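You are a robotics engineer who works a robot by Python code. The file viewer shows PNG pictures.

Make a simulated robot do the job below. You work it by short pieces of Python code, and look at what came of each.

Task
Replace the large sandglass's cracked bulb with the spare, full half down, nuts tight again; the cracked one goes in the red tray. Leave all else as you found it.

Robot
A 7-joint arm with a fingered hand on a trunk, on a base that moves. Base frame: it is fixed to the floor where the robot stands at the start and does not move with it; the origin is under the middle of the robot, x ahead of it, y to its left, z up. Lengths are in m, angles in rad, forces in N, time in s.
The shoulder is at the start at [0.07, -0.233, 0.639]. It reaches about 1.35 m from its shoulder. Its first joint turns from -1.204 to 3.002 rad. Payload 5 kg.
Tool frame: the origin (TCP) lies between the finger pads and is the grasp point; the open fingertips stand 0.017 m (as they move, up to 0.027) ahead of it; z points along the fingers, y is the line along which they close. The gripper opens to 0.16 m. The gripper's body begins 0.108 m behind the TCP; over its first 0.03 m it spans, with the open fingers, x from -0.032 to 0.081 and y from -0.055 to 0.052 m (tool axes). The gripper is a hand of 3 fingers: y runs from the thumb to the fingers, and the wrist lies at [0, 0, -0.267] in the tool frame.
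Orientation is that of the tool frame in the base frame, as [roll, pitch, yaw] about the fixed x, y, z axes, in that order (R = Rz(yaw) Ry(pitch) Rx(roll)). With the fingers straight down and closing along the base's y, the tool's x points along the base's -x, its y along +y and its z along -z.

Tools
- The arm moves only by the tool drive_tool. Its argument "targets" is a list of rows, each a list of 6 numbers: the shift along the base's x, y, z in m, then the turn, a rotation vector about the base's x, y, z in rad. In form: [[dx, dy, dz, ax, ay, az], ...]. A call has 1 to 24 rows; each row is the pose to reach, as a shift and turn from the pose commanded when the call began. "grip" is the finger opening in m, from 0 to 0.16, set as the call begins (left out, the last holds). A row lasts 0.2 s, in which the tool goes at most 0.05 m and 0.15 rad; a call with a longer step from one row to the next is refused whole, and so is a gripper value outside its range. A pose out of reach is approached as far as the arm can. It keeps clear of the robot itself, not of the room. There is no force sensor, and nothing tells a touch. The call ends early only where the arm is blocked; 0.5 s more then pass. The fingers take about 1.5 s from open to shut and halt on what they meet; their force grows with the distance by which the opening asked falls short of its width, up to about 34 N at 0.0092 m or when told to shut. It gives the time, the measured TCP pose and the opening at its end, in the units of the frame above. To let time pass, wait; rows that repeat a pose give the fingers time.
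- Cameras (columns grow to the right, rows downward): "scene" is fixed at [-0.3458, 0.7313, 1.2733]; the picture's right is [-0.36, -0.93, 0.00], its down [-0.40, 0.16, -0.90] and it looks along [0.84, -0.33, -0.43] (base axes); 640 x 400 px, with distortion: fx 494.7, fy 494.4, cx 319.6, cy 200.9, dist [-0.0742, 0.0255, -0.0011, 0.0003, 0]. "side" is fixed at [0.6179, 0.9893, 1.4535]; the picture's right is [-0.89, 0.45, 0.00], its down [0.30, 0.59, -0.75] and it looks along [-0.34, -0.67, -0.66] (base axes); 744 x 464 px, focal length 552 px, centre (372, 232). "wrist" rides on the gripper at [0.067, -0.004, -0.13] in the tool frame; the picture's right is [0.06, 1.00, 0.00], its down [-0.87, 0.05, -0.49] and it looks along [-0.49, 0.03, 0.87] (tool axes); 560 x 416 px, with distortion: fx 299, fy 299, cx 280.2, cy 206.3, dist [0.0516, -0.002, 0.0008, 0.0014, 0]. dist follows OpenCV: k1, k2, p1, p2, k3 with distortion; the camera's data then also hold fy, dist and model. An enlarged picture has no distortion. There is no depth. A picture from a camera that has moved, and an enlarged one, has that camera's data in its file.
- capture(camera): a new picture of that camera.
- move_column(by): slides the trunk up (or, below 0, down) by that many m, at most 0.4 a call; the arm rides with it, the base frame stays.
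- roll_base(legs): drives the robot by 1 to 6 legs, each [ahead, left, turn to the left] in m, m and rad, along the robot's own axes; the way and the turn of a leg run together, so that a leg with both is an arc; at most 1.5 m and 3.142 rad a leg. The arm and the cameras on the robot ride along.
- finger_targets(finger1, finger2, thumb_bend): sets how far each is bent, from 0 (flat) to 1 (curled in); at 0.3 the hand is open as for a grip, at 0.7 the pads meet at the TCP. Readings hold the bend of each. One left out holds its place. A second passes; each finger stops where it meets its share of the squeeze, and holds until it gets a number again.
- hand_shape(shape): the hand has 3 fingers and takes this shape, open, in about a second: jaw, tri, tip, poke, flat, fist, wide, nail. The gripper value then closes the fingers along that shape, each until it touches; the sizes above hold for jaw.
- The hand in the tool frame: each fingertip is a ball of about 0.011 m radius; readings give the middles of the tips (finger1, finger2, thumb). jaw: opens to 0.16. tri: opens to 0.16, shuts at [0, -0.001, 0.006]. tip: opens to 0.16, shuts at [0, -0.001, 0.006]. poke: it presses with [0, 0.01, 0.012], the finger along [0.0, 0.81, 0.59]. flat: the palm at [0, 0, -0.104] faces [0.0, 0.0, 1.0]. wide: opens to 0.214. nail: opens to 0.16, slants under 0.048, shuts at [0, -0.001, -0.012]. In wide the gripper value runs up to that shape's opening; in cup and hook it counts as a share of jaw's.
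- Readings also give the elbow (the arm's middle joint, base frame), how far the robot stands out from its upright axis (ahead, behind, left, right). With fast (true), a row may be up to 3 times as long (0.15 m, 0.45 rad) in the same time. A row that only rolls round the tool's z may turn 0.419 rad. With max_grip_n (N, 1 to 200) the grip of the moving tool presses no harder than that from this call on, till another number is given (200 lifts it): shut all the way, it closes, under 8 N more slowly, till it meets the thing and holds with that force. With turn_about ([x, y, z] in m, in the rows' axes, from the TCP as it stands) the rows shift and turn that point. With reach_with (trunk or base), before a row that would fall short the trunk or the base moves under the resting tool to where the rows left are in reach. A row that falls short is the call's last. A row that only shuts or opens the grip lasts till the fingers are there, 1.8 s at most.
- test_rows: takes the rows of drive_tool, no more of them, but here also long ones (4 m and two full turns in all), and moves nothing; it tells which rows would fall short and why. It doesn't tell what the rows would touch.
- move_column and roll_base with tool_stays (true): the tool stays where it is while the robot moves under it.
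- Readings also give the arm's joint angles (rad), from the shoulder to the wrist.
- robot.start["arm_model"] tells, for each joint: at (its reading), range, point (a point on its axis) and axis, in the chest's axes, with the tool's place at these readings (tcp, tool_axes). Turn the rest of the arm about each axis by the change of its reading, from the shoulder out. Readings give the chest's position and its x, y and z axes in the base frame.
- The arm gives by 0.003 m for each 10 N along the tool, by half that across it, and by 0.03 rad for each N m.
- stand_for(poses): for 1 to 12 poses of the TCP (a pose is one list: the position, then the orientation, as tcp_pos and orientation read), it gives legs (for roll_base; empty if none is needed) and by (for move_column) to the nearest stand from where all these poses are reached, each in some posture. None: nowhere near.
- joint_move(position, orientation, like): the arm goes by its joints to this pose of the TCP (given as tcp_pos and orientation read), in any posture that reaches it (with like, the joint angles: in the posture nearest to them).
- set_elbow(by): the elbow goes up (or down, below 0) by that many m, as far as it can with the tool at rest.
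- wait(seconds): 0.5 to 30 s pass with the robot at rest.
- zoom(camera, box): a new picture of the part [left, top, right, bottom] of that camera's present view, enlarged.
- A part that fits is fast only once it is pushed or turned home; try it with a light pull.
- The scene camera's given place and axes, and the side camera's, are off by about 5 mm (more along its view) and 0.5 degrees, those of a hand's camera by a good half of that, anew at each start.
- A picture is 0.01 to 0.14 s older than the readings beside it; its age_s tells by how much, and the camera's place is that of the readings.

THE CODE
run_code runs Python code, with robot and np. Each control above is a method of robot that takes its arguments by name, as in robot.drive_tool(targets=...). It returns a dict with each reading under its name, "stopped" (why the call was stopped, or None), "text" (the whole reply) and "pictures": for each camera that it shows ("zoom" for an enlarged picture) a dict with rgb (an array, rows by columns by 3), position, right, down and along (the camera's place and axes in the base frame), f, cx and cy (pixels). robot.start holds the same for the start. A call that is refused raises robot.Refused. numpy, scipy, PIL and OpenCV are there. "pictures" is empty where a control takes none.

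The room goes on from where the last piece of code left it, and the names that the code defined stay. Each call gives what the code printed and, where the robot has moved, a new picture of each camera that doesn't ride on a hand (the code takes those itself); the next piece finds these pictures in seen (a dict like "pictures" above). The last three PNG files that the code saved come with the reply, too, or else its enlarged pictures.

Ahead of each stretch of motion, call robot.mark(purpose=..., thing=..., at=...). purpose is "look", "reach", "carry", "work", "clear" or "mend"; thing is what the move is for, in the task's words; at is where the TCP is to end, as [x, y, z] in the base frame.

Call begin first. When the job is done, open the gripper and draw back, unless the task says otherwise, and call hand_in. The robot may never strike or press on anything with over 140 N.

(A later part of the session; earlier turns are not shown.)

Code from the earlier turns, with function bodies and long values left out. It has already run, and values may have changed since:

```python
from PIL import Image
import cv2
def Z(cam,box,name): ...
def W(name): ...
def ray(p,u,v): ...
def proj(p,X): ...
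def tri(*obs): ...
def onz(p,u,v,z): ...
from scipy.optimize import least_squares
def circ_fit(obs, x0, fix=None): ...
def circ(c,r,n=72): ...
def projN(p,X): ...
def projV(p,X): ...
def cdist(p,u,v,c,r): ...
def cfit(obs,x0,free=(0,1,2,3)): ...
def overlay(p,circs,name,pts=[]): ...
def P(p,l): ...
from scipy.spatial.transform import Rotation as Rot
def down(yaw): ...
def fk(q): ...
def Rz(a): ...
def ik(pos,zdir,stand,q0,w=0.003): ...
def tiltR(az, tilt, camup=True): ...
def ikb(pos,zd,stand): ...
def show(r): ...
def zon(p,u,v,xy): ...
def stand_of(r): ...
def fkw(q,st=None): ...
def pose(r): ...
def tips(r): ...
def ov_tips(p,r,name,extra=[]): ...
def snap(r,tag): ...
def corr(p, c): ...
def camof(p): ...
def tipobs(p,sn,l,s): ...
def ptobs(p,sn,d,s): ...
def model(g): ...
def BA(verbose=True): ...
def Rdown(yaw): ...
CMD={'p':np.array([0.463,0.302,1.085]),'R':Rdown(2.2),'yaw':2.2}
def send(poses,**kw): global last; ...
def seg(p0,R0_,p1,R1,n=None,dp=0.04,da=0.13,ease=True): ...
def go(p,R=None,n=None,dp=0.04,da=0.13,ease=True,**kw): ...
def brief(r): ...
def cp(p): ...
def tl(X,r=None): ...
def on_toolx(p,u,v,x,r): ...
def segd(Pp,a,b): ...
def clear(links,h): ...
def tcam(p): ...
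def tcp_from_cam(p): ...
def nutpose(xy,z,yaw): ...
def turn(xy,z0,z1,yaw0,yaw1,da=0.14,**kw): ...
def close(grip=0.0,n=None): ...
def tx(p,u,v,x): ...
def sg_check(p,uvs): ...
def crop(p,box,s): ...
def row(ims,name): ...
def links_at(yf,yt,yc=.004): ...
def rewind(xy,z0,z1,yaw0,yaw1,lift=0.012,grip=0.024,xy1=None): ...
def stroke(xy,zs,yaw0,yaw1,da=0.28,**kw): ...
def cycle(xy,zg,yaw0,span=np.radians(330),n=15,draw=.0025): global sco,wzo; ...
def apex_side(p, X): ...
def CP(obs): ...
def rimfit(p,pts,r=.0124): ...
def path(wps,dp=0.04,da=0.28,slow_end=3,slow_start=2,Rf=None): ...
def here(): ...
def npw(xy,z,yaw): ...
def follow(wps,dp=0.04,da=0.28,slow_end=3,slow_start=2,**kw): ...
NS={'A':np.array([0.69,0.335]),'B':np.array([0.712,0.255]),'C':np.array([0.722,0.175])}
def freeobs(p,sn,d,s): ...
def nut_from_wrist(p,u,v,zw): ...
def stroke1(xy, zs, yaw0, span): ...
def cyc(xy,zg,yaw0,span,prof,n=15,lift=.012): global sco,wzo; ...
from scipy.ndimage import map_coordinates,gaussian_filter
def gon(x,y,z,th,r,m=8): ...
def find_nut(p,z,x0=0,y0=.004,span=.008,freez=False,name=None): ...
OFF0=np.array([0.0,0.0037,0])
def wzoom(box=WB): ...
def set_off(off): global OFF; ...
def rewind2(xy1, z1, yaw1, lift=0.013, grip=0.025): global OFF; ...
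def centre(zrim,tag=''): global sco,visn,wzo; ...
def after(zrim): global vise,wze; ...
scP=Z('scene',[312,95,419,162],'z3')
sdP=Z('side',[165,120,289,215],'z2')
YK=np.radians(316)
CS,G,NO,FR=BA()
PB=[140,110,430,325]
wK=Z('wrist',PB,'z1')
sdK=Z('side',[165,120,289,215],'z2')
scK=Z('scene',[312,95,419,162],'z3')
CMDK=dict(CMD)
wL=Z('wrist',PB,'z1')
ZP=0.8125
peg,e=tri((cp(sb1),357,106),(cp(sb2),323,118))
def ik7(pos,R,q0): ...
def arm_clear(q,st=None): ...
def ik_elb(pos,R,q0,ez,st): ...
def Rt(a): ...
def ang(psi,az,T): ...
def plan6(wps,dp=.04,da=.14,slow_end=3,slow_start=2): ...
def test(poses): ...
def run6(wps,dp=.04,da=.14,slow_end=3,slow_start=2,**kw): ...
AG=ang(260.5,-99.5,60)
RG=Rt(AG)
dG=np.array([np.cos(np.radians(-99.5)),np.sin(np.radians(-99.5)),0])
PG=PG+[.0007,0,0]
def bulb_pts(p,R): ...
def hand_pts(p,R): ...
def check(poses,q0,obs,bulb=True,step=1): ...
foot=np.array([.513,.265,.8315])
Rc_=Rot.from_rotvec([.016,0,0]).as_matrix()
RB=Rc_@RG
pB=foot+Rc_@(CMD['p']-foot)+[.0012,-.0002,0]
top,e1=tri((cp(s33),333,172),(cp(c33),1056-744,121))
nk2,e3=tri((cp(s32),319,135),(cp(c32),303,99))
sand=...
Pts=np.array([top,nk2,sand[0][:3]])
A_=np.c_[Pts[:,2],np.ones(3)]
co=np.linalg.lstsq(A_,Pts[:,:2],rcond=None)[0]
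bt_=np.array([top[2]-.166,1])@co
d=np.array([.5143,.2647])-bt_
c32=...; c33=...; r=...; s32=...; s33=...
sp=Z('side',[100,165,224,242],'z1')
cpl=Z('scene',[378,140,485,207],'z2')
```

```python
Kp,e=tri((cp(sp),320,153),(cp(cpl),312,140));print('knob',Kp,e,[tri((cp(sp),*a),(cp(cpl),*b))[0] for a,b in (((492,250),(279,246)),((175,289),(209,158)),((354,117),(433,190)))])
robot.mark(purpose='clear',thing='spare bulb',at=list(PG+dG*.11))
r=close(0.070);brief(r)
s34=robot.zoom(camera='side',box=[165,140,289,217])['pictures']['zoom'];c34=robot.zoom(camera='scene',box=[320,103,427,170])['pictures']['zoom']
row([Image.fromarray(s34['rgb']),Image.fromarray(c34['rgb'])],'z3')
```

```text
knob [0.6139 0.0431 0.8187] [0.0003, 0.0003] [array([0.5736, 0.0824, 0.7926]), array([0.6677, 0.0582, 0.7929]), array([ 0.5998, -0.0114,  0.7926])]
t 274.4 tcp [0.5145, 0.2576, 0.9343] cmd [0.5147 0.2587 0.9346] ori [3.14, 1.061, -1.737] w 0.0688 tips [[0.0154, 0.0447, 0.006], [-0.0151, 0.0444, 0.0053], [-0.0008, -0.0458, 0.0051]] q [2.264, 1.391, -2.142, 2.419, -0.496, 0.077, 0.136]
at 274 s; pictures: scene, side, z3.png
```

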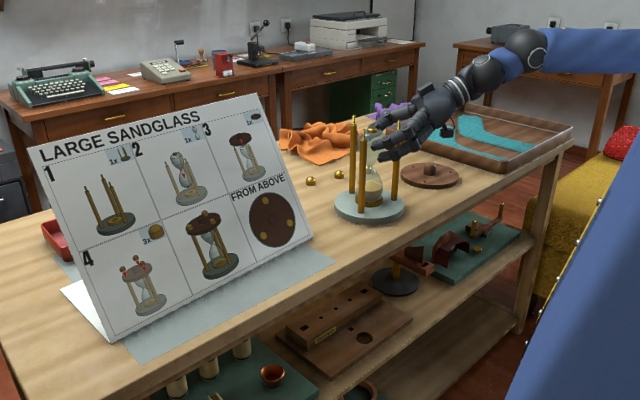

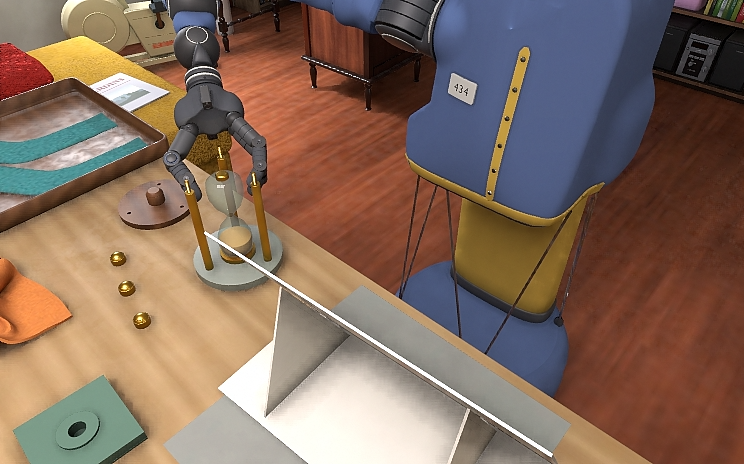

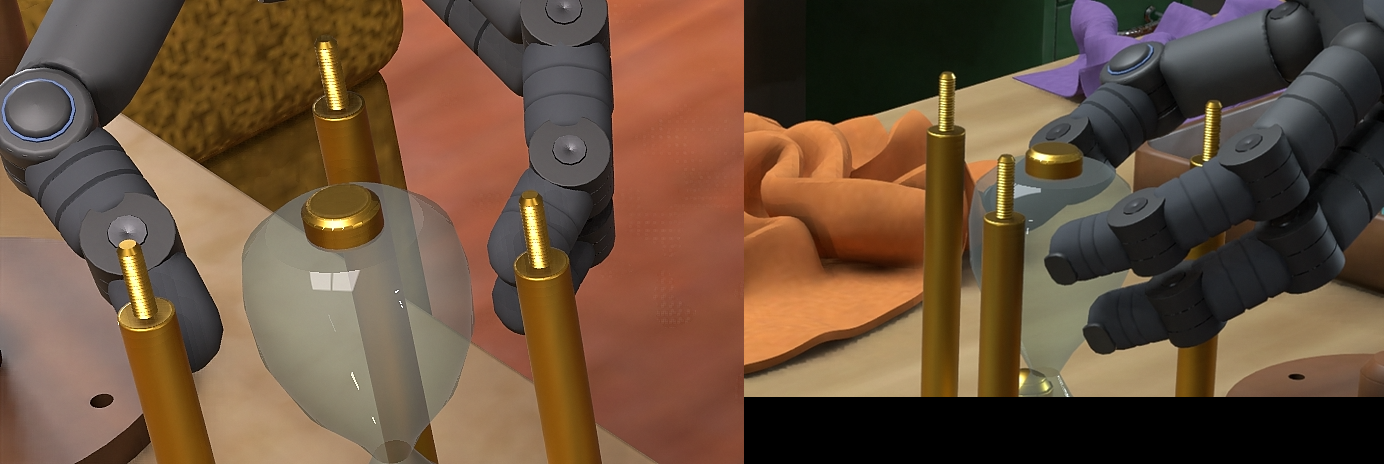

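```python
CMD['a']=AG;OFF=np.array([0,.0025,0])
PL2=np.array([.6152,.0448])
robot.mark(purpose='reach',thing='top plate, by its knob',at=[*PL2,ZP])
p=CMD['p'].copy();pk=nutpose(PL2,0.85,YK)[0]
wps=[[*(p+dG*.05),*AG],[*(p+dG*.115+[0.01,0,.008]),*ang(266,-99.5,52)],[.585,.082,.915,*ang(295,-99.5,20)],[*pk,YK,0,0]]
ps=plan6(wps);test(ps)
r=run6(wps);brief(r)
w35=Z('wrist',[170,90,400,280],'z1');print(tcp_from_cam(w35)[0])
```

```text
every row is in reach
fingertips at the last pose, as now bent (base frame): [[0.596, 0.004, 0.844], [0.575, 0.024, 0.844], [0.649, 0.079, 0.845]]
t 277.9 tcp [0.6166, 0.0454, 0.8504] cmd [0.6169 0.0466 0.85  ] ori [3.141, 0.001, -0.768] w 0.0693 tips [[0.0154, 0.0447, 0.006], [-0.0149, 0.0466, 0.006], [-0.0009, -0.0467, 0.0038]] q [2.396, 1.016, -2.278, 2.054, -1.414, 0.363, -1.047] 
[0.6155 0.0461 0.8498]
at 278 s; pictures: scene, side, z1.png
```

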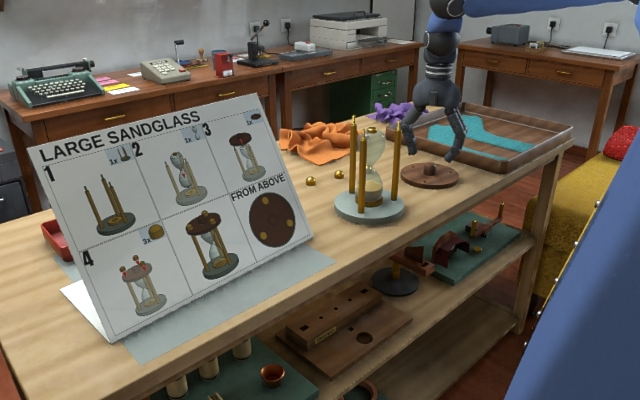

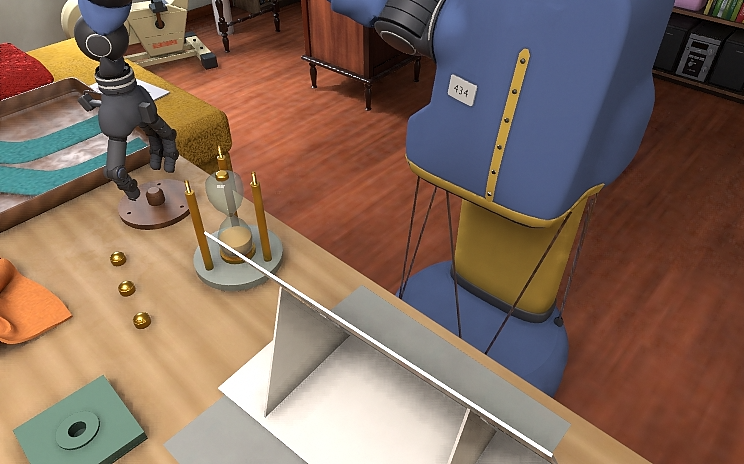

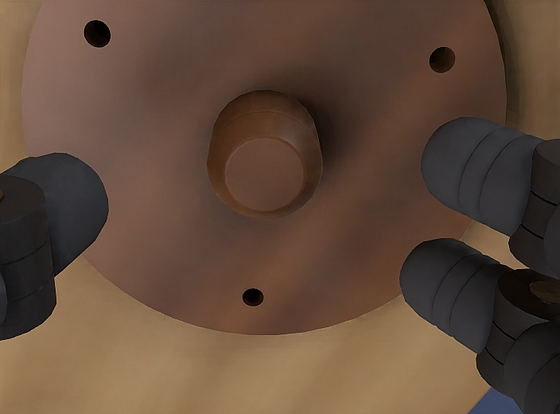

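```python
Kt=onz(tcam(w35),264,175,.85-.8187);print(Kt,'held before',onz(tcam(wL),271,180,.991-.9978),onz(tcam(wK),269,177,.991-.9978))
PL2=(CMD['p']+CMD['R']@Kt)[:2];OFF=np.array([0.0,.0012,0])
r=go(*nutpose(PL2,ZP-.0003,YK),n=6,grip=0.04);brief(r)
r=close(0.0,20);brief(r)
wa=wzoom(PB)
robot.mark(purpose='carry',thing='top plate',at=[.515,.267,.991])
p=CMD['p'].copy();pk=CMDK['p']
r=follow([[p[0],p[1],.85,YK],[.612,.055,.95,YK],[.59,.105,1.035,YK],[pk[0]+.008,pk[1]-.02,1.04,YK],[pk[0]-.001,pk[1]-.001,1.021,YK]],dp=.035,slow_start=3,slow_end=3);brief(r);r36=r
w36=Z('wrist',PB,'z1');s36=Z('side',[165,120,289,215],'z2');c36=Z('scene',[312,95,419,162],'z3');print(tcp_from_cam(w36)[0])
row([Image.fromarray(wa['rgb']),Image.fromarray(w36['rgb']),Image.fromarray(wK['rgb'])],'z1')
```

```text
[-0.0007  0.0003  0.0313] held before [-0.0012  0.0017 -0.0068] [-0.0004  0.0012 -0.0068]
t 279.4 tcp [0.6175, 0.0468, 0.8117] cmd [0.617  0.0478 0.8122] ori [3.141, 0.001, -0.768] w 0.0405 tips [[0.0145, 0.0308, 0.0064], [-0.0146, 0.0306, 0.0058], [0.0, -0.0313, 0.0052]] q [2.342, 1.023, -2.293, 2.065, -1.367, 0.307, -1.028] 
t 280.7 tcp [0.6176, 0.0467, 0.8117] cmd [0.617  0.0478 0.8122] ori [3.141, 0.001, -0.768] w 0.0229 tips [[0.0154, 0.0204, 0.006], [-0.015, 0.0228, 0.0065], [-0.0008, -0.022, 0.005]] q [2.342, 1.023, -2.293, 2.065, -1.367, 0.307, -1.028] 
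t 284.3 tcp [0.515, 0.2676, 1.0201] cmd [0.5159 0.2677 1.021 ] ori [3.139, 0.0, -0.768] w 0.0222 tips [[0.0154, 0.0204, 0.006], [-0.0152, 0.0222, 0.006], [0.0007, -0.0218, 0.0046]] q [2.564, 0.588, -2.166, 2.03, -1.257, 0.716, -0.654] 
[0.515  0.2667 1.0202]
at 284 s; pictures: scene, side, z2.png, z3.png, z1.png
```

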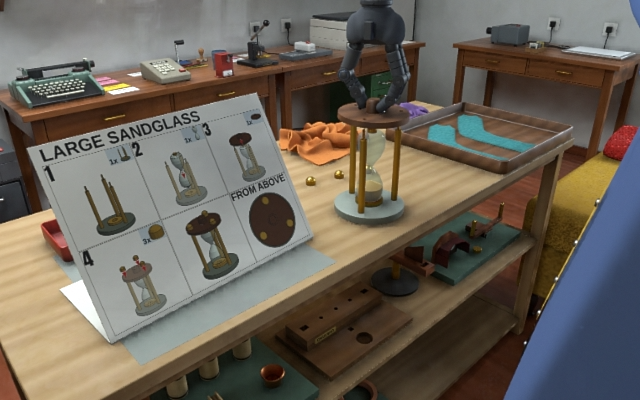

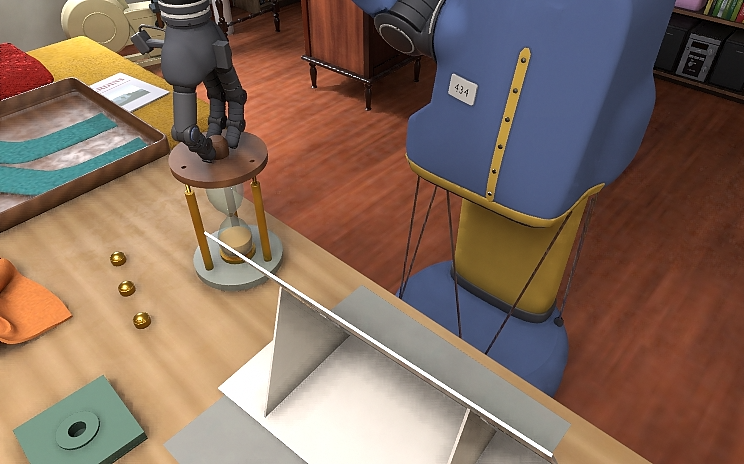

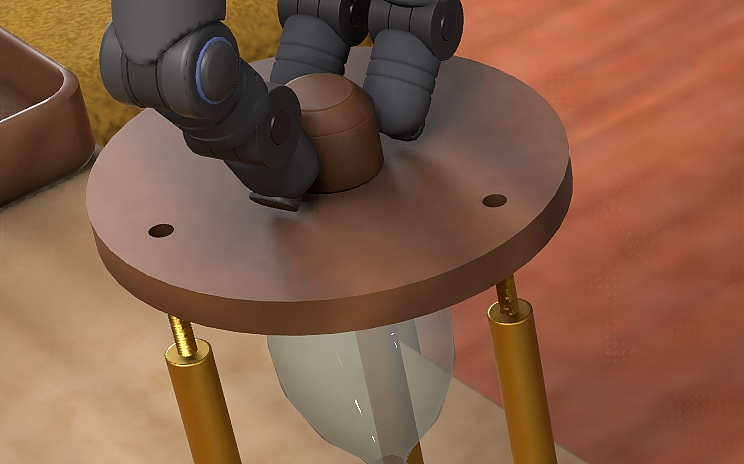

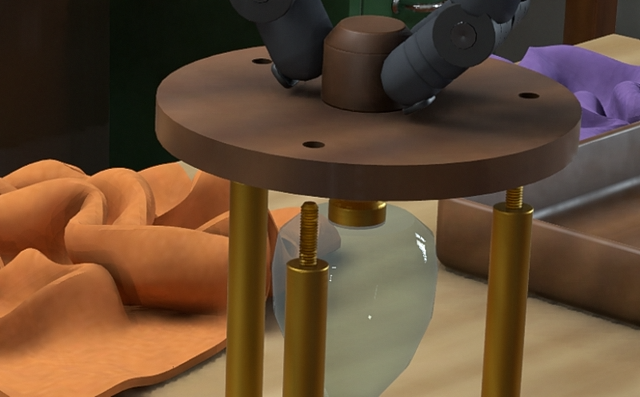

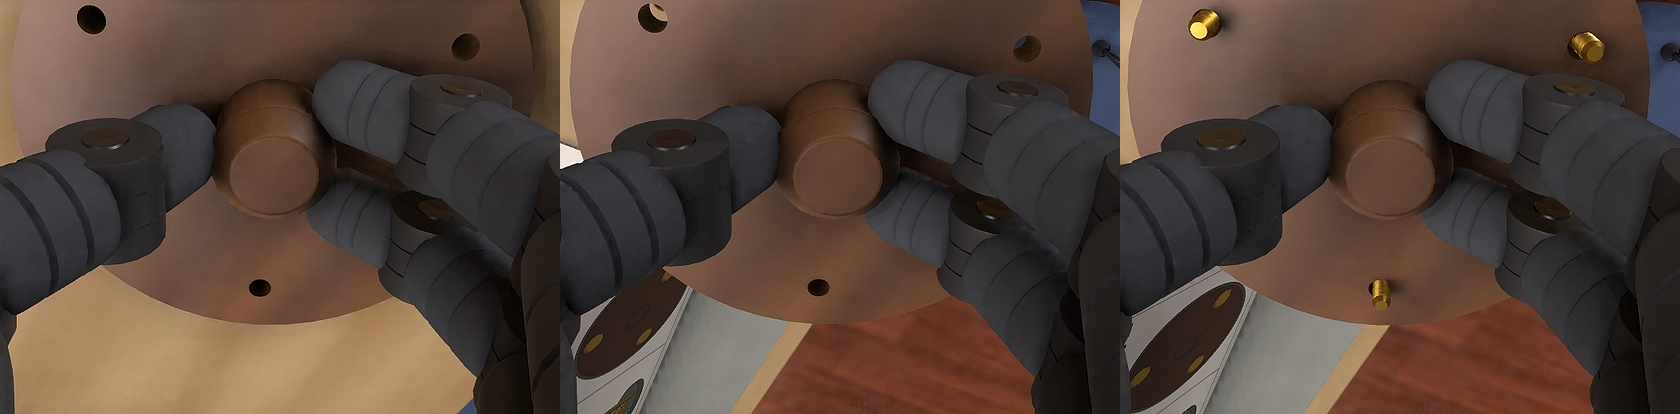

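```python
def dark_centre(p,u,v,rad=16):
    a=p['rgb'].astype(float).sum(2);y0,x0=int(v)-rad,int(u)-rad;b=a[y0:y0+2*rad+1,x0:x0+2*rad+1]
    from scipy.ndimage import label,binary_fill_holes
    bg=np.median(np.r_[b[0],b[-1],b[:,0],b[:,-1]]);m=b<(bg+np.percentile(b,3))/2+.15*(bg-np.percentile(b,3))
    L,n=label(m);m=binary_fill_holes(L==L[rad,rad]);ys,xs=np.nonzero(m);return x0+(xs.min()+xs.max())/2*.5+xs.mean()*.5,y0+(ys.min()+ys.max())/2*.5+ys.mean()*.5
def plate_fit(obs,x0):
    # centre of the top face, yaw of hole A, tilts
    def pts(x):
        R=Rot.from_rotvec([x[4],x[5],0]).as_matrix()@Rz(x[3])
        L={'A':[.0562,0,0],'B':Rz(-2*np.pi/3)@[.0562,0,0],'C':Rz(2*np.pi/3)@[.0562,0,0],'K':[0,0,.0258]}
        return {k:x[:3]+R@np.array(v) for k,v in L.items()},R
    f=lambda x:np.concatenate([proj(cp(p),pts(x)[0][k])-[u,v] for p,k,u,v in obs]+[x[4:]/.05])
    r=least_squares(f,x0,x_scale=1e-3);return r.x,pts(r.x),np.round(r.fun,1)
obs=[(s36,'A',*dark_centre(s36,494,201)),(s36,'B',*dark_centre(s36,161,230)),(c36,'A',*dark_centre(c36,314,144)),(c36,'C',*dark_centre(c36,528,95)),(c36,'B',263,61),(s36,'K',318,91),(c36,'K',366,24)]
print([(o[1],round(o[2],1),round(o[3],1)) for o in obs])
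x,(pp,Rp),e=plate_fit(obs,[.514,.265,1.002,2.37,0,0]);print(x,pp,e)
STUD={'A':tri((cp(sdP),501,255.5),(cp(c36),309,204))[0],'B':FR['sB'],'C':FR['sC']}
STUD={'A':tri((cp(s34),530,194),(cp(c34),1005-744,156))[0],'B':tri((cp(s34),127,245),(cp(c34),947-744,73))[0],'C':tri((cp(s34),324,43),(cp(c34),1213-744,102))[0]};print(STUD)
for k in 'ABC': print(k,'hole foot',pp[k]-Rp[:,2]*.0125-STUD[k])
print('peg',tri((cp(s34),341,202),(cp(c34),310,147))[0],np.mean(list(STUD.values()),0))
print('wrist holes',[onz(tcam(w36),u,v,.019) for u,v in((258,287),(92,18),(466,49))])
print('wrist holes seated',[onz(tcam(wK),u,v,.019) for u,v in((260,288),(87,22),(461,46))])
```

```text
[('A', np.float64(494.1), np.float64(200.4)), ('B', np.float64(160.6), np.float64(230.4)), ('A', np.float64(313.3), np.float64(144.1)), ('C', np.float64(528.4), np.float64(95.5)), ('B', 263, 61), ('K', 318, 91), ('K', 366, 24)]
[ 0.5116  0.2648  1.0018  2.3395 -0.0051 -0.0137] {'A': array([0.4726, 0.3052, 1.0011]), 'B': array([0.5662, 0.2784, 1.0025]), 'C': array([0.4962, 0.2107, 1.0019]), 'K': array([0.5113, 0.2649, 1.0276])} [ 0.8 -0.3 -0.  -0.6 -2.3  0.8 -0.8 -1.4 -1.5  1.2 -1.1 -0.3  4.   0.8
 -0.1 -0.3]
{'A': array([0.4736, 0.3048, 0.981 ]), 'B': array([0.568 , 0.2813, 0.981 ]), 'C': array([0.5011, 0.2112, 0.9804])}
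A hole foot [-0.0008  0.0003  0.0075]
B hole foot [-0.0017 -0.003   0.009 ]
C hole foot [-0.0047 -0.0005  0.009 ]
peg [0.5135 0.2659 0.9673] [0.5142 0.2657 0.9808]
wrist holes [array([-0.056,  0.001,  0.019]), array([ 0.0286, -0.0458,  0.019 ]), array([0.0268, 0.051 , 0.019 ])]
wrist holes seated [array([-0.0564,  0.0017,  0.019 ]), array([ 0.0275, -0.0471,  0.019 ]), array([0.0275, 0.0495, 0.019 ])]
at 284 s; pictures: none, as the robot has not moved
```

```python
def edge_pts(p,X3,rng_=7,minc=12):
    im=gaussian_filter(p['rgb'].astype(float),(1,1,0));Pp=projV(cp(p),X3);T=np.roll(Pp,-1,0)-np.roll(Pp,1,0);T/=np.linalg.norm(T,axis=1)[:,None];N=np.c_[T[:,1],-T[:,0]]
    out=[];s=np.arange(-rng_,rng_+.01,.25)
    for i,(c,n) in enumerate(zip(Pp,N)):
        Q=c+s[:,None]*n
        if Q.min()<2 or Q[:,0].max()>im.shape[1]-3 or Q[:,1].max()>im.shape[0]-3: continue
        v=np.stack([map_coordinates(im[...,k],[Q[:,1],Q[:,0]],order=1) for k in range(3)],1);g=np.linalg.norm(v[8:]-v[:-8],axis=1);j=g.argmax()
        if g[j]>minc and 0<j<len(g)-1: out.append((i,Q[j+4],n))
    return out
def plate_fit2(obs,pics,x0):
    x=np.array(x0);ring=circ([0,0,0],1,120)
    def RX(x): return Rot.from_rotvec([x[4],x[5],0]).as_matrix()
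    def rings(x,rad): return [x[:3]+(ring*rad+[0,0,z])@RX(x).T for z in (0,-.0125)]
    L={'A':[.0562,0,0],'B':Rz(-2*np.pi/3)@[.0562,0,0],'C':Rz(2*np.pi/3)@[.0562,0,0],'K':[0,0,.0258]}
    x=np.r_[x[:6],.0715]
    for it,rg in enumerate((9,5,3)):
        E=[]
        for p in pics:
            tc=(p['position']-x[:3])[:2];tc/=np.linalg.norm(tc)
            for j,X3 in enumerate(rings(x,x[6])):
                E+=[(p,j,i,uv,n) for i,uv,n in edge_pts(p,X3,rg) if j==0 or ring[i,:2]@tc>.3]
        def f(x):
            rs=rings(x,x[6]);pr={(id(p),j):projV(cp(p),rs[j]) for p in pics for j in(0,1)}
            a=[.4*(pr[(id(p),j)][i]-uv)@n for p,j,i,uv,n in E]
            b=np.concatenate([(proj(cp(p),x[:3]+RX(x)@Rz(x[3])@np.array(L[k]))-[u,v])*(.5 if k=='K' else 1) for p,k,u,v in obs])
            return np.r_[a,b]
        r=least_squares(f,x,x_scale=1e-3,loss='cauchy',f_scale=.6);x=r.x
    pp={k:x[:3]+RX(x)@Rz(x[3])@np.array(v) for k,v in L.items()}
    print('n',len(E),'med',np.median(np.abs(r.fun[:len(E)]))/.4,'pts',np.round(r.fun[len(E):],1))
    vis=[]
    for p in pics:
        im=np.ascontiguousarray(p['rgb'].copy())
        for X3 in rings(x,x[6]): cv2.polylines(im,[np.round(projV(cp(p),X3)*16).astype(np.int32)],True,(0,255,0),1,cv2.LINE_AA,4)
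        vis.append(Image.fromarray(im))
    return x,pp,RX(x),vis
x2,pp,Rp,vis=plate_fit2(obs,[s36,c36],x);print(x2,pp);row(vis,'z1')
for k in 'ABC': print(k,'hole foot',pp[k]-Rp[:,2]*.0125-STUD[k])
# same fit on the seated plate, as the reference
obs0=[(sdP,'K',329,179),(scP,'K',358,109),(sdP,'A',505,279),(scP,'A',306,230),(sdP,'B',182,321),(scP,'C',513,174)]
x0_,pp0,Rp0,vis0=plate_fit2(obs0,[sdP,scP],[.5136,.266,.972,2.378,0,0]);print('seated',x0_);row(vis0,'z2')
st_=np.array([onz(tcam(wK),u,v,.0102) for u,v in((261,304),(83,29),(472,47))]);print('studs in hand then',st_)
```

```text
n 279 med 0.5768394338955086 pts [ 1.  -1.8 -0.2 -0.1 -0.5  0.4 -2.3 -0.  -3.9  0.3 -1.  -0.1  2.2  0.4]
[ 0.512   0.2648  1.0017  2.3548  0.0066 -0.0197  0.0719] {'A': array([0.4723, 0.3046, 1.0012]), 'B': array([0.5663, 0.2793, 1.0029]), 'C': array([0.4974, 0.2105, 1.0011]), 'K': array([0.5115, 0.2646, 1.0275])}
A hole foot [-0.001  -0.0001  0.0077]
B hole foot [-0.0015 -0.0019  0.0094]
C hole foot [-0.0034 -0.0005  0.0082]
n 305 med 0.490773037084106 pts [-0.  -0.4  0.5  0.   2.5 -0.2  1.5 -0.3 -0.4 -0.5 -0.   0.2]
seated [ 0.5135  0.2664  0.9723  2.3817 -0.0018 -0.0011  0.0719]
studs in hand then [[-0.0555  0.0021  0.0102]
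 [ 0.0281 -0.0456  0.0102]
 [ 0.0298  0.0492  0.0102]]
at 284 s; pictures: z1.png, z2.png
```

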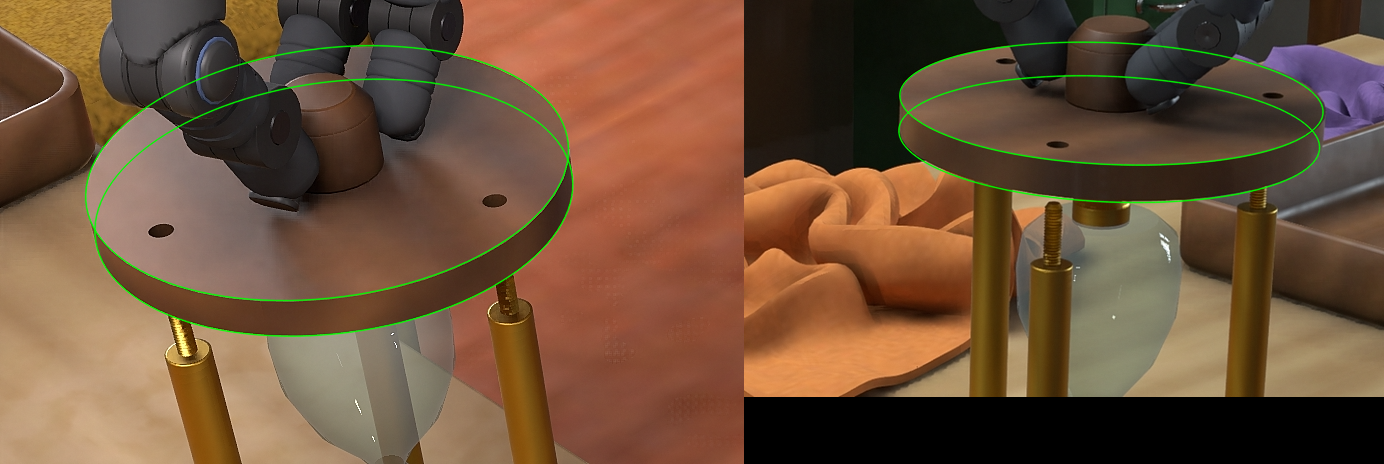

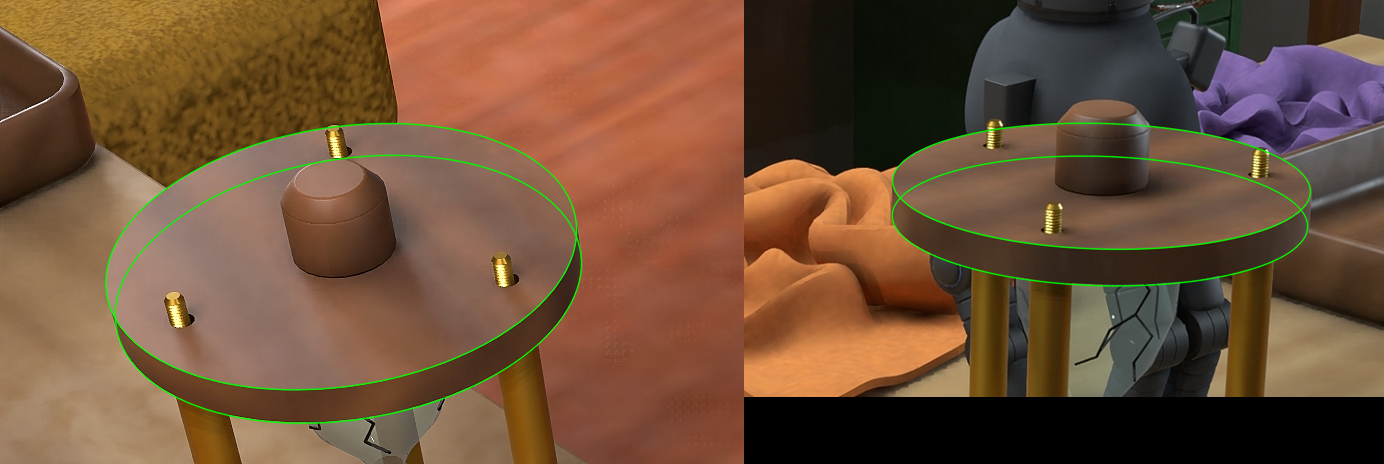

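```python
cb=x2[:3]-Rp[:,2]*.0125;Rc_=Rz(.031)@Rot.from_rotvec([-.007,.018,0]).as_matrix()
tgt=np.array([.5141,.2658,.9835])
RP2=Rc_@CMD['R'];pP2=tgt+Rc_@(CMD['p']-cb)
r=go(pP2,RP2,n=4);brief(r)
s37=Z('side',[165,120,289,215],'z2');c37=Z('scene',[312,95,419,162],'z3');w37=Z('wrist',PB,'z1')
xg=np.array([*tgt[:2],tgt[2]+.0125,2.378,0,0])
def hobs(p,k,xg):
    L={'A':[.0562,0,0],'B':Rz(-2*np.pi/3)@[.0562,0,0],'C':Rz(2*np.pi/3)@[.0562,0,0]}
    u,v=proj(cp(p),xg[:3]+Rz(xg[3])@np.array(L[k]));return (p,k,*dark_centre(p,u,v))
obs=[hobs(s37,'A',xg),hobs(s37,'B',xg),hobs(c37,'A',xg),hobs(c37,'C',xg)];print([(o[1],round(o[2],1),round(o[3],1)) for o in obs])
x3,pp,Rp,vis=plate_fit2(obs,[s37,c37],xg);print(x3)
for k in 'ABC': print(k,'hole foot',pp[k]-Rp[:,2]*.0125-STUD[k])
```

```text
t 285.4 tcp [0.5189, 0.2688, 1.015] cmd [0.5182 0.269  1.0152] ori [3.128, 0.008, -0.737] w 0.0222 tips [[0.0154, 0.0204, 0.006], [-0.0152, 0.0222, 0.006], [0.0007, -0.0218, 0.0046]] q [2.552, 0.585, -2.171, 2.019, -1.253, 0.721, -0.693] 
[('A', np.float64(493.1), np.float64(216.6)), ('B', np.float64(161.0), np.float64(256.4)), ('A', np.float64(306.4), np.float64(158.2)), ('C', np.float64(515.4), np.float64(107.5))]
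n 285 med 0.5971167020636766 pts [ 0.5 -0.7 -0.8 -0.6 -0.1  0.1 -1.1 -0. ]
[ 0.5146  0.2671  0.9963  2.3786  0.0043 -0.0057  0.0719]
A hole foot [0.0005 0.0013 0.0027]
B hole foot [0.0005 0.0017 0.0032]
C hole foot [0.0002 0.0014 0.0031]
at 285 s; pictures: scene, side, z2.png, z3.png, z1.png
```

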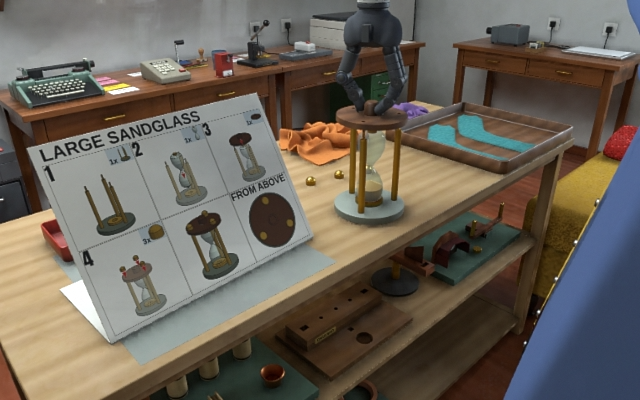

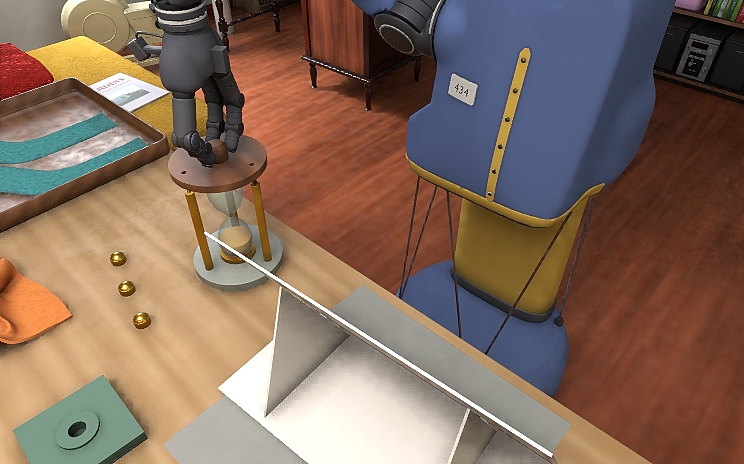

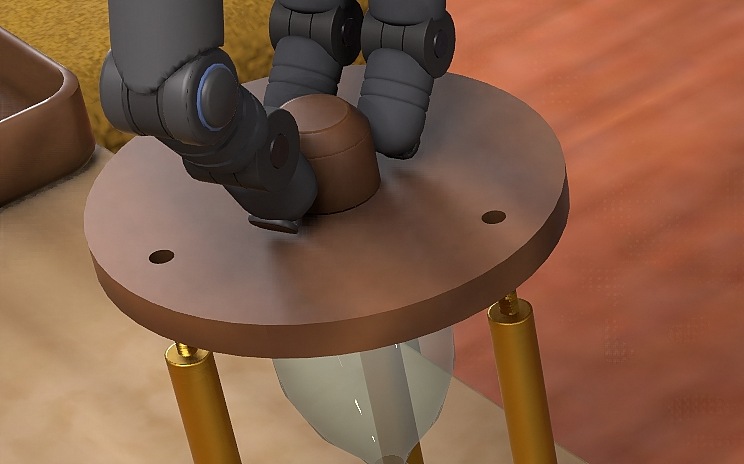

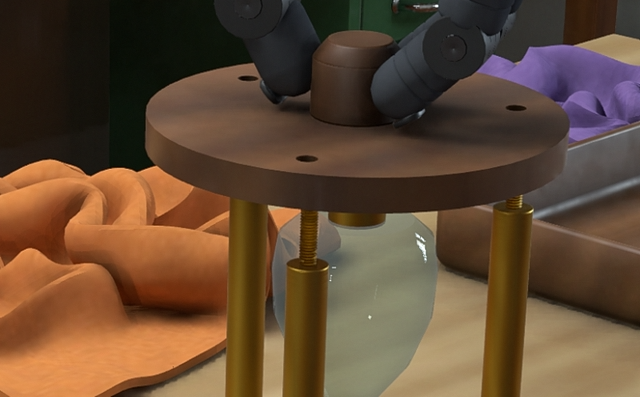

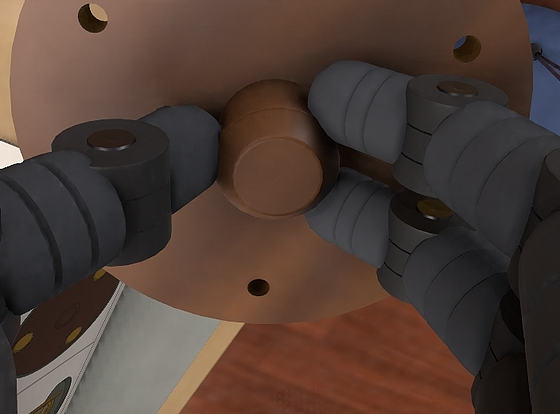

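```python
p=CMD['p']+[-.0004,-.0013,0]
r=send([(p+[0,0,z],RP2) for z in (0,-.001,-.003,-.0055,-.009,-.013)]);brief(r)
s38=Z('side',[165,120,289,215],'z2');c38=Z('scene',[312,95,419,162],'z3');w38=Z('wrist',PB,'z1');print(tcp_from_cam(w38)[0])
```

```text
t 286.9 tcp [0.5188, 0.2677, 1.0011] cmd [0.5178 0.2677 1.0022] ori [3.128, 0.008, -0.737] w 0.0223 tips [[0.0154, 0.0204, 0.006], [-0.0152, 0.0222, 0.006], [0.0007, -0.0218, 0.0046]] q [2.536, 0.593, -2.171, 2.033, -1.244, 0.7, -0.682] 
[0.5176 0.2677 1.002 ]
at 287 s; pictures: scene, side, z2.png, z3.png, z1.png
```

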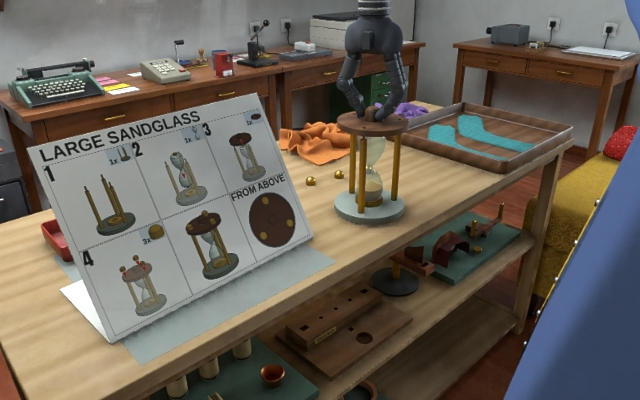

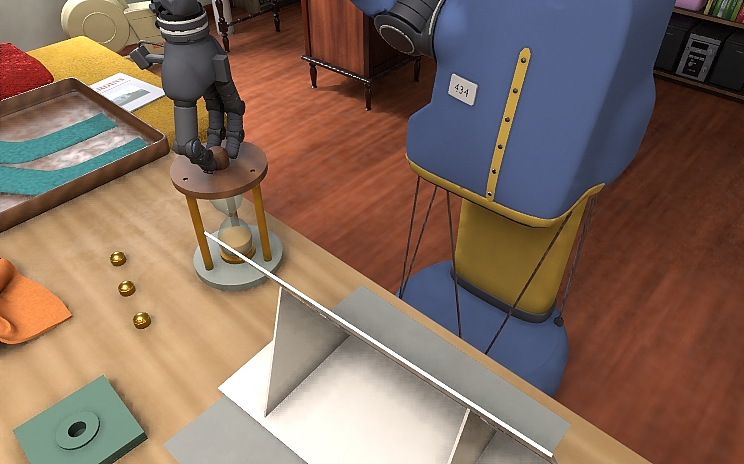

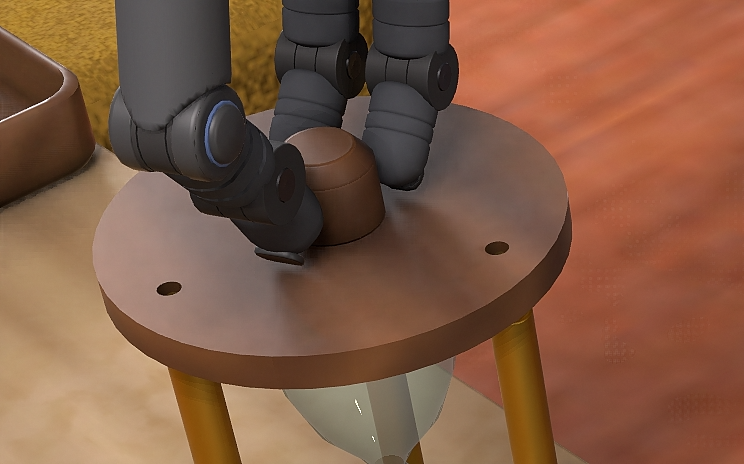

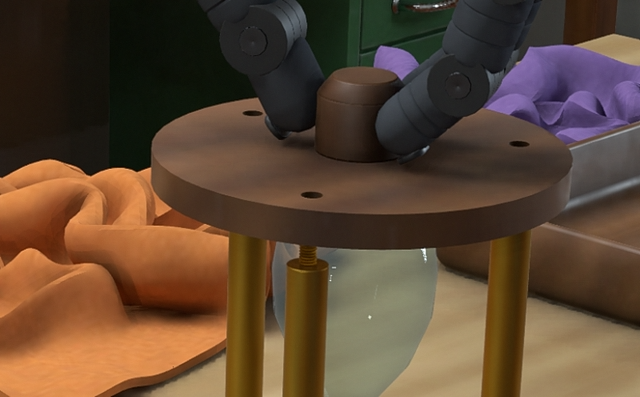

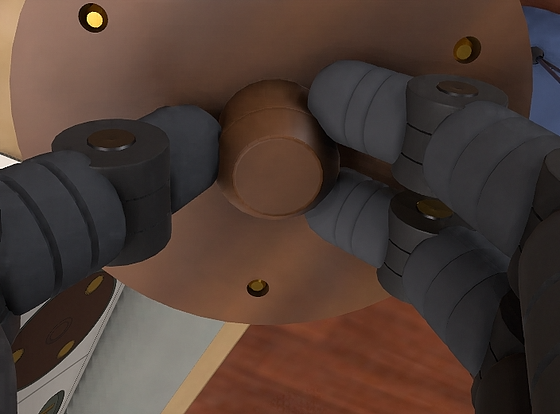

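```python
p=CMD['p'].copy()
r=send([(p+[0,0,z],RP2) for z in (-.002,-.0045,-.007,-.0095,-.012)]);brief(r)
s39=Z('side',[165,120,289,215],'z2');c39=Z('scene',[312,95,419,162],'z3');w39=Z('wrist',PB,'z1');print(tcp_from_cam(w39)[0])
row([Image.fromarray(sdK['rgb']),Image.fromarray(s39['rgb'])],'z2');row([Image.fromarray(scK['rgb']),Image.fromarray(c39['rgb'])],'z3')
```

```text
t 288.0 tcp [0.5183, 0.2672, 0.9908] cmd [0.5178 0.2677 0.9902] ori [3.128, 0.008, -0.737] w 0.0224 tips [[0.0147, 0.0194, 0.0064], [-0.0152, 0.0222, 0.006], [0.0007, -0.0218, 0.0046]] q [2.527, 0.595, -2.178, 2.047, -1.229, 0.684, -0.668] 
[0.5173 0.2662 0.9909]
at 288 s; pictures: scene, side, z1.png, z2.png, z3.png
```

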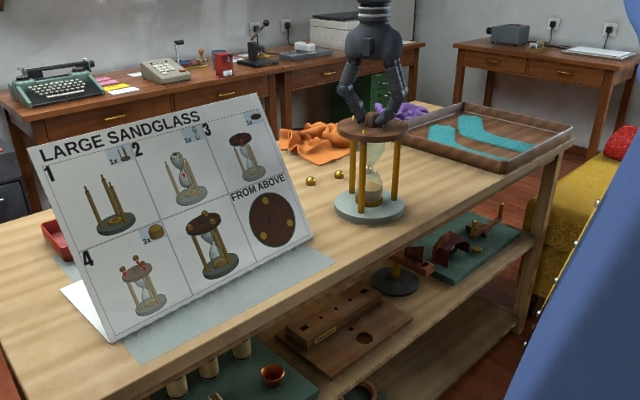

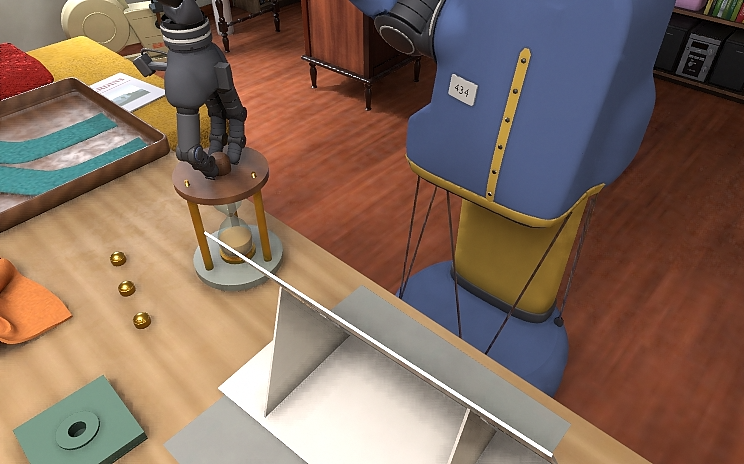

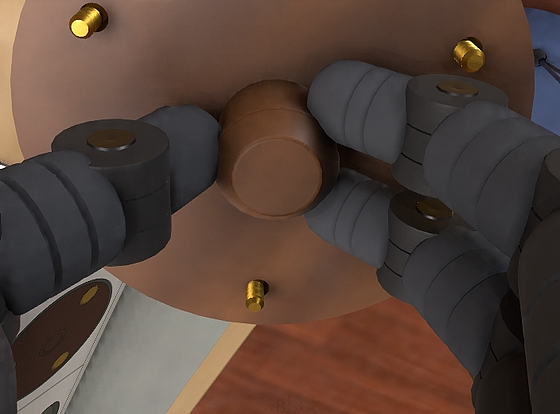

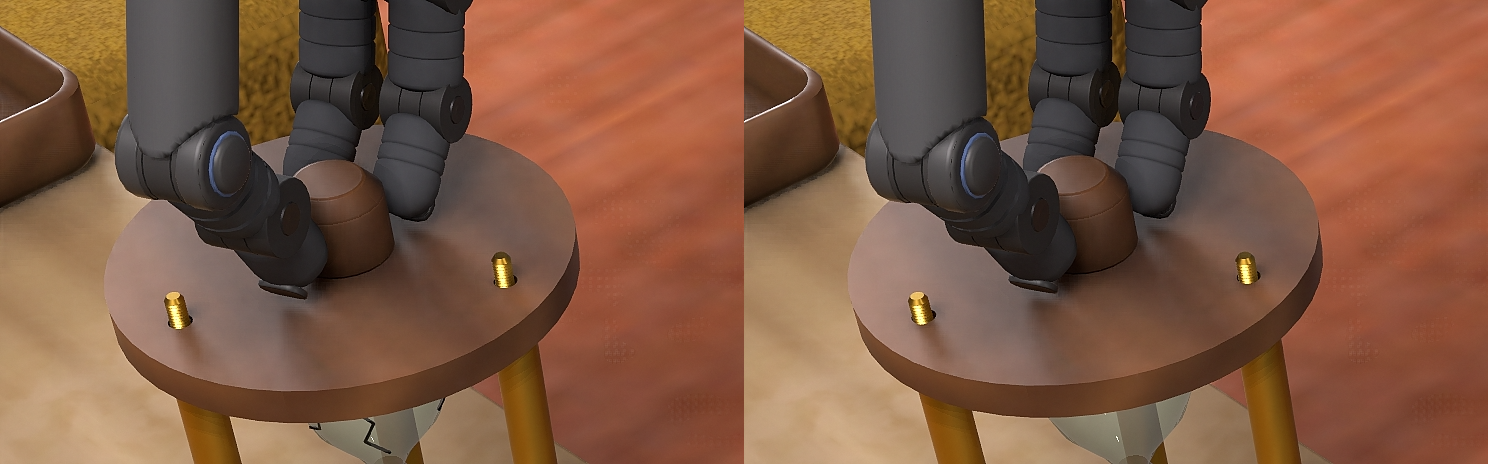

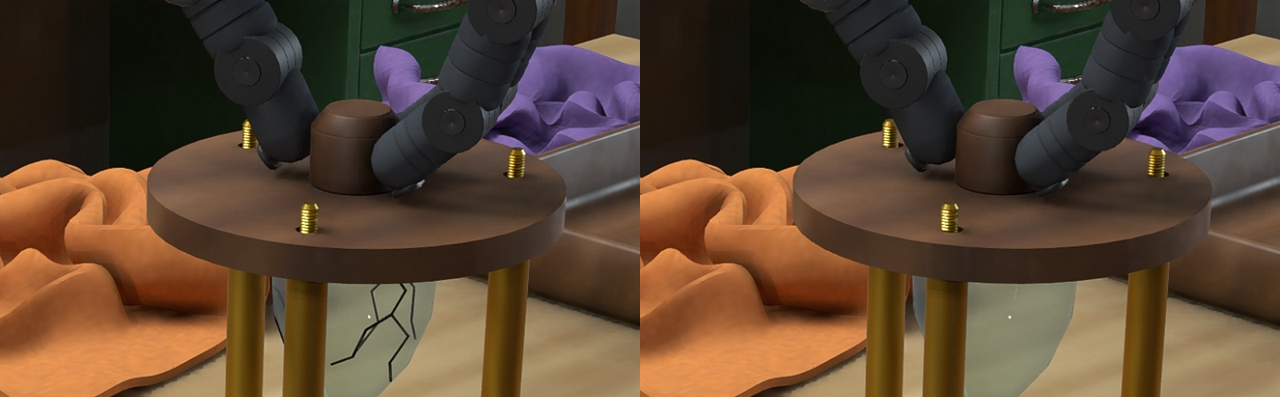

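```python
robot.mark(purpose='clear',thing='top plate',at=[.517,.267,1.03])
r=close(0.036);brief(r)
CMD['yaw']=YK+.031;OFF=OFF0.copy();YP=np.radians(380)
print(NS)
robot.mark(purpose='reach',thing='nut for the right post',at=[*NS['Cm'],.7975])
p=CMD['p'].copy()
r=follow([[p[0],p[1],1.02,CMD['yaw']],[p[0]+.04,p[1]-.02,1.04,YK+.15],[0.67,0.19,0.99,YK+.6],npw(NS['Cm'],0.90,YP-.1),npw(NS['Cm'],0.822,YP)],slow_start=3);brief(r)
wz=wzoom([220,115,350,215]);v,s,vis=find_nut(wz,CMD['p'][2]-.7912,y0=.0037);v2,s2,_=find_nut(wz,CMD['p'][2]-.7912,freez=True);print(v,s,v2,s2,(CMD['p']+CMD['R']@[v[0],v[1],0])[:2],tcp_from_cam(wz)[0]);vis.save('z1.png')
s40=Z('side',[165,120,289,215],'z2');c40=Z('scene',[312,95,419,162],'z3')
x4,pp,Rp,vis=plate_fit2([(s40,'K',328,174),(c40,'K',363,109)],[s40,c40],[.514,.265,.9723,2.378,0,0]);print(x4)
```

```text
t 289.5 tcp [0.518, 0.2664, 0.9914] cmd [0.5178 0.2677 0.9902] ori [3.128, 0.008, -0.737] w 0.0388 tips [[0.0152, 0.0281, 0.006], [-0.0139, 0.0276, 0.0061], [-0.0004, -0.0315, 0.0051]] q [2.527, 0.595, -2.178, 2.047, -1.227, 0.682, -0.668] 
{'A': array([0.69 , 0.335]), 'B': array([0.702, 0.255]), 'C': array([0.706, 0.175]), 'Bm': array([0.702 , 0.2562]), 'Cm': array([0.7062, 0.1756])}
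t 293.2 tcp [0.7054, 0.1783, 0.8219] cmd [0.7049 0.1791 0.822 ] ori [-3.137, 0.002, 0.344] w 0.036 tips [[0.0152, 0.0281, 0.006], [-0.0139, 0.0276, 0.0061], [0.0004, -0.0298, 0.0041]] q [2.257, 0.719, -2.325, 1.794, -1.204, 0.426, -2.115] 
[-0.0001  0.0021  0.3762  0.0308] 0.165 [0.0012 0.0021 0.3754 0.0277] 0.222 [0.7056 0.1771] [0.7034 0.1762 0.8223]
n 306 med 0.4993259166224351 pts [-0.7  0.6  0.3 -0.3]
[   0.5137    0.2645    0.9722 -124.7519   -0.0011   -0.0011    0.0719]
at 293 s; pictures: scene, side, z1.png, z2.png, z3.png
```

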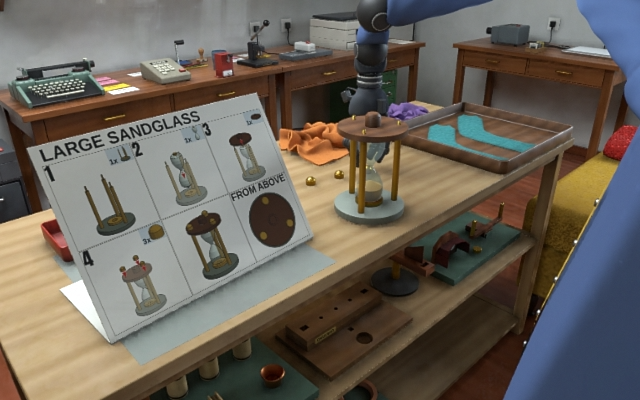

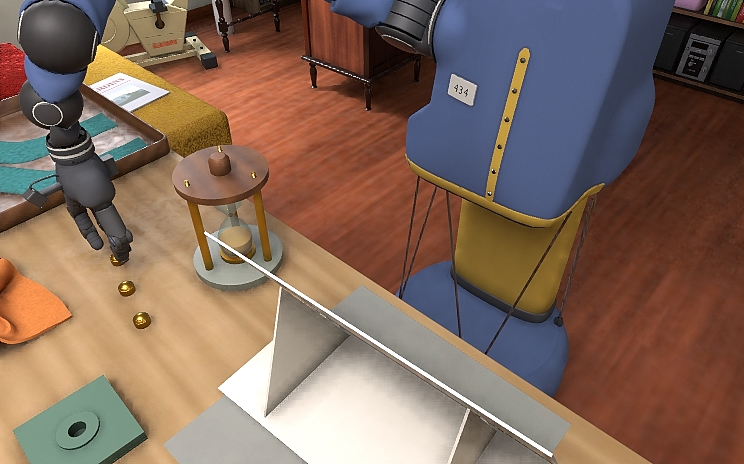

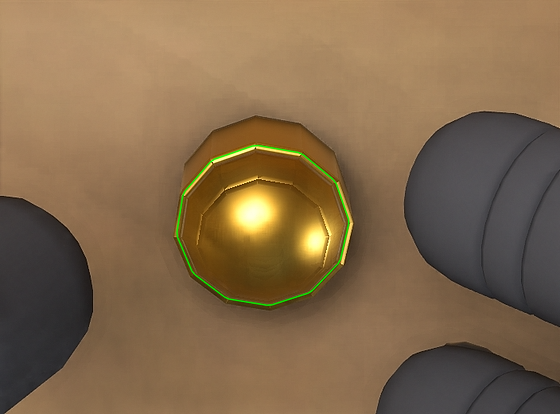

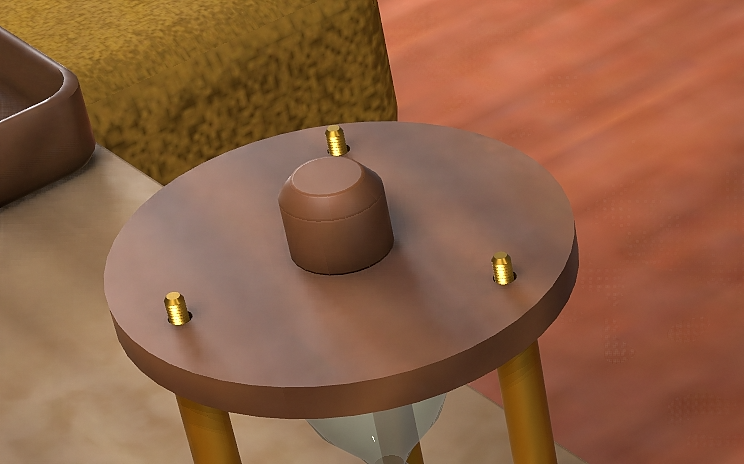

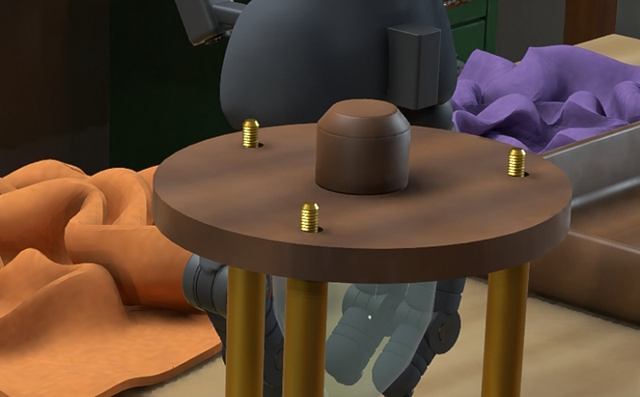

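```python
def pick_nut(xy,yaw):
    global OFF
    OFF=np.array([0,.003,0])
    r=go(*nutpose(xy,.7976,yaw),n=5,grip=0.028);brief(r)
    wa=wzoom();v,s,va=find_nut(wa,.0068);v2,s2,_=find_nut(wa,.0068,freez=True);print('open',v,s,v2,s2,tcp_from_cam(wa)[0])
    r=close(0.0,8);brief(r)
    p=CMD['p'].copy();r=send([(p+[0,0,d],CMD['R']) for d in (.003,.009,.018)]);brief(r)
    wb=wzoom();v,s,vb=find_nut(wb,.0068);print('held',v,s)
    return va,vb,v
va,vb,v=pick_nut(np.array([.7058,.1768]),YP);row([va,vb],'z1')
sn=Z('side',[60,200,184,290],'z2')
```

```text
t 294.6 tcp [0.7054, 0.179, 0.7978] cmd [0.7048 0.1796 0.7976] ori [-3.139, 0.004, 0.344] w 0.0279 tips [[0.015, 0.0239, 0.0063], [-0.0151, 0.0246, 0.0056], [0.0003, -0.0255, 0.0047]] q [2.224, 0.721, -2.327, 1.796, -1.185, 0.396, -2.108] 
open [-0.0017  0.0024  0.371   0.0068] 0.154 [-0.0002  0.0023  0.3757  0.0042] 0.19 [0.7045 0.1782 0.7984]
t 295.3 tcp [0.7054, 0.179, 0.7982] cmd [0.7048 0.1796 0.7976] ori [-3.137, 0.002, 0.345] w 0.0152 tips [[0.0151, 0.0175, 0.0059], [-0.0153, 0.0186, 0.0074], [0.0, -0.02, 0.0046]] q [2.224, 0.723, -2.325, 1.796, -1.183, 0.398, -2.108] 
t 296.4 tcp [0.7065, 0.1781, 0.8153] cmd [0.7048 0.1796 0.8156] ori [-3.137, 0.004, 0.344] w 0.0056 tips [[0.015, 0.0129, 0.0062], [-0.0152, 0.0139, 0.0065], [-0.0006, -0.014, 0.0047]] q [2.244, 0.721, -2.318, 1.792, -1.204, 0.417, -2.115] 
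held [0.0076 0.0018 0.4832 0.0068] 0.056
at 296 s; pictures: scene, side, z1.png, z2.png
```

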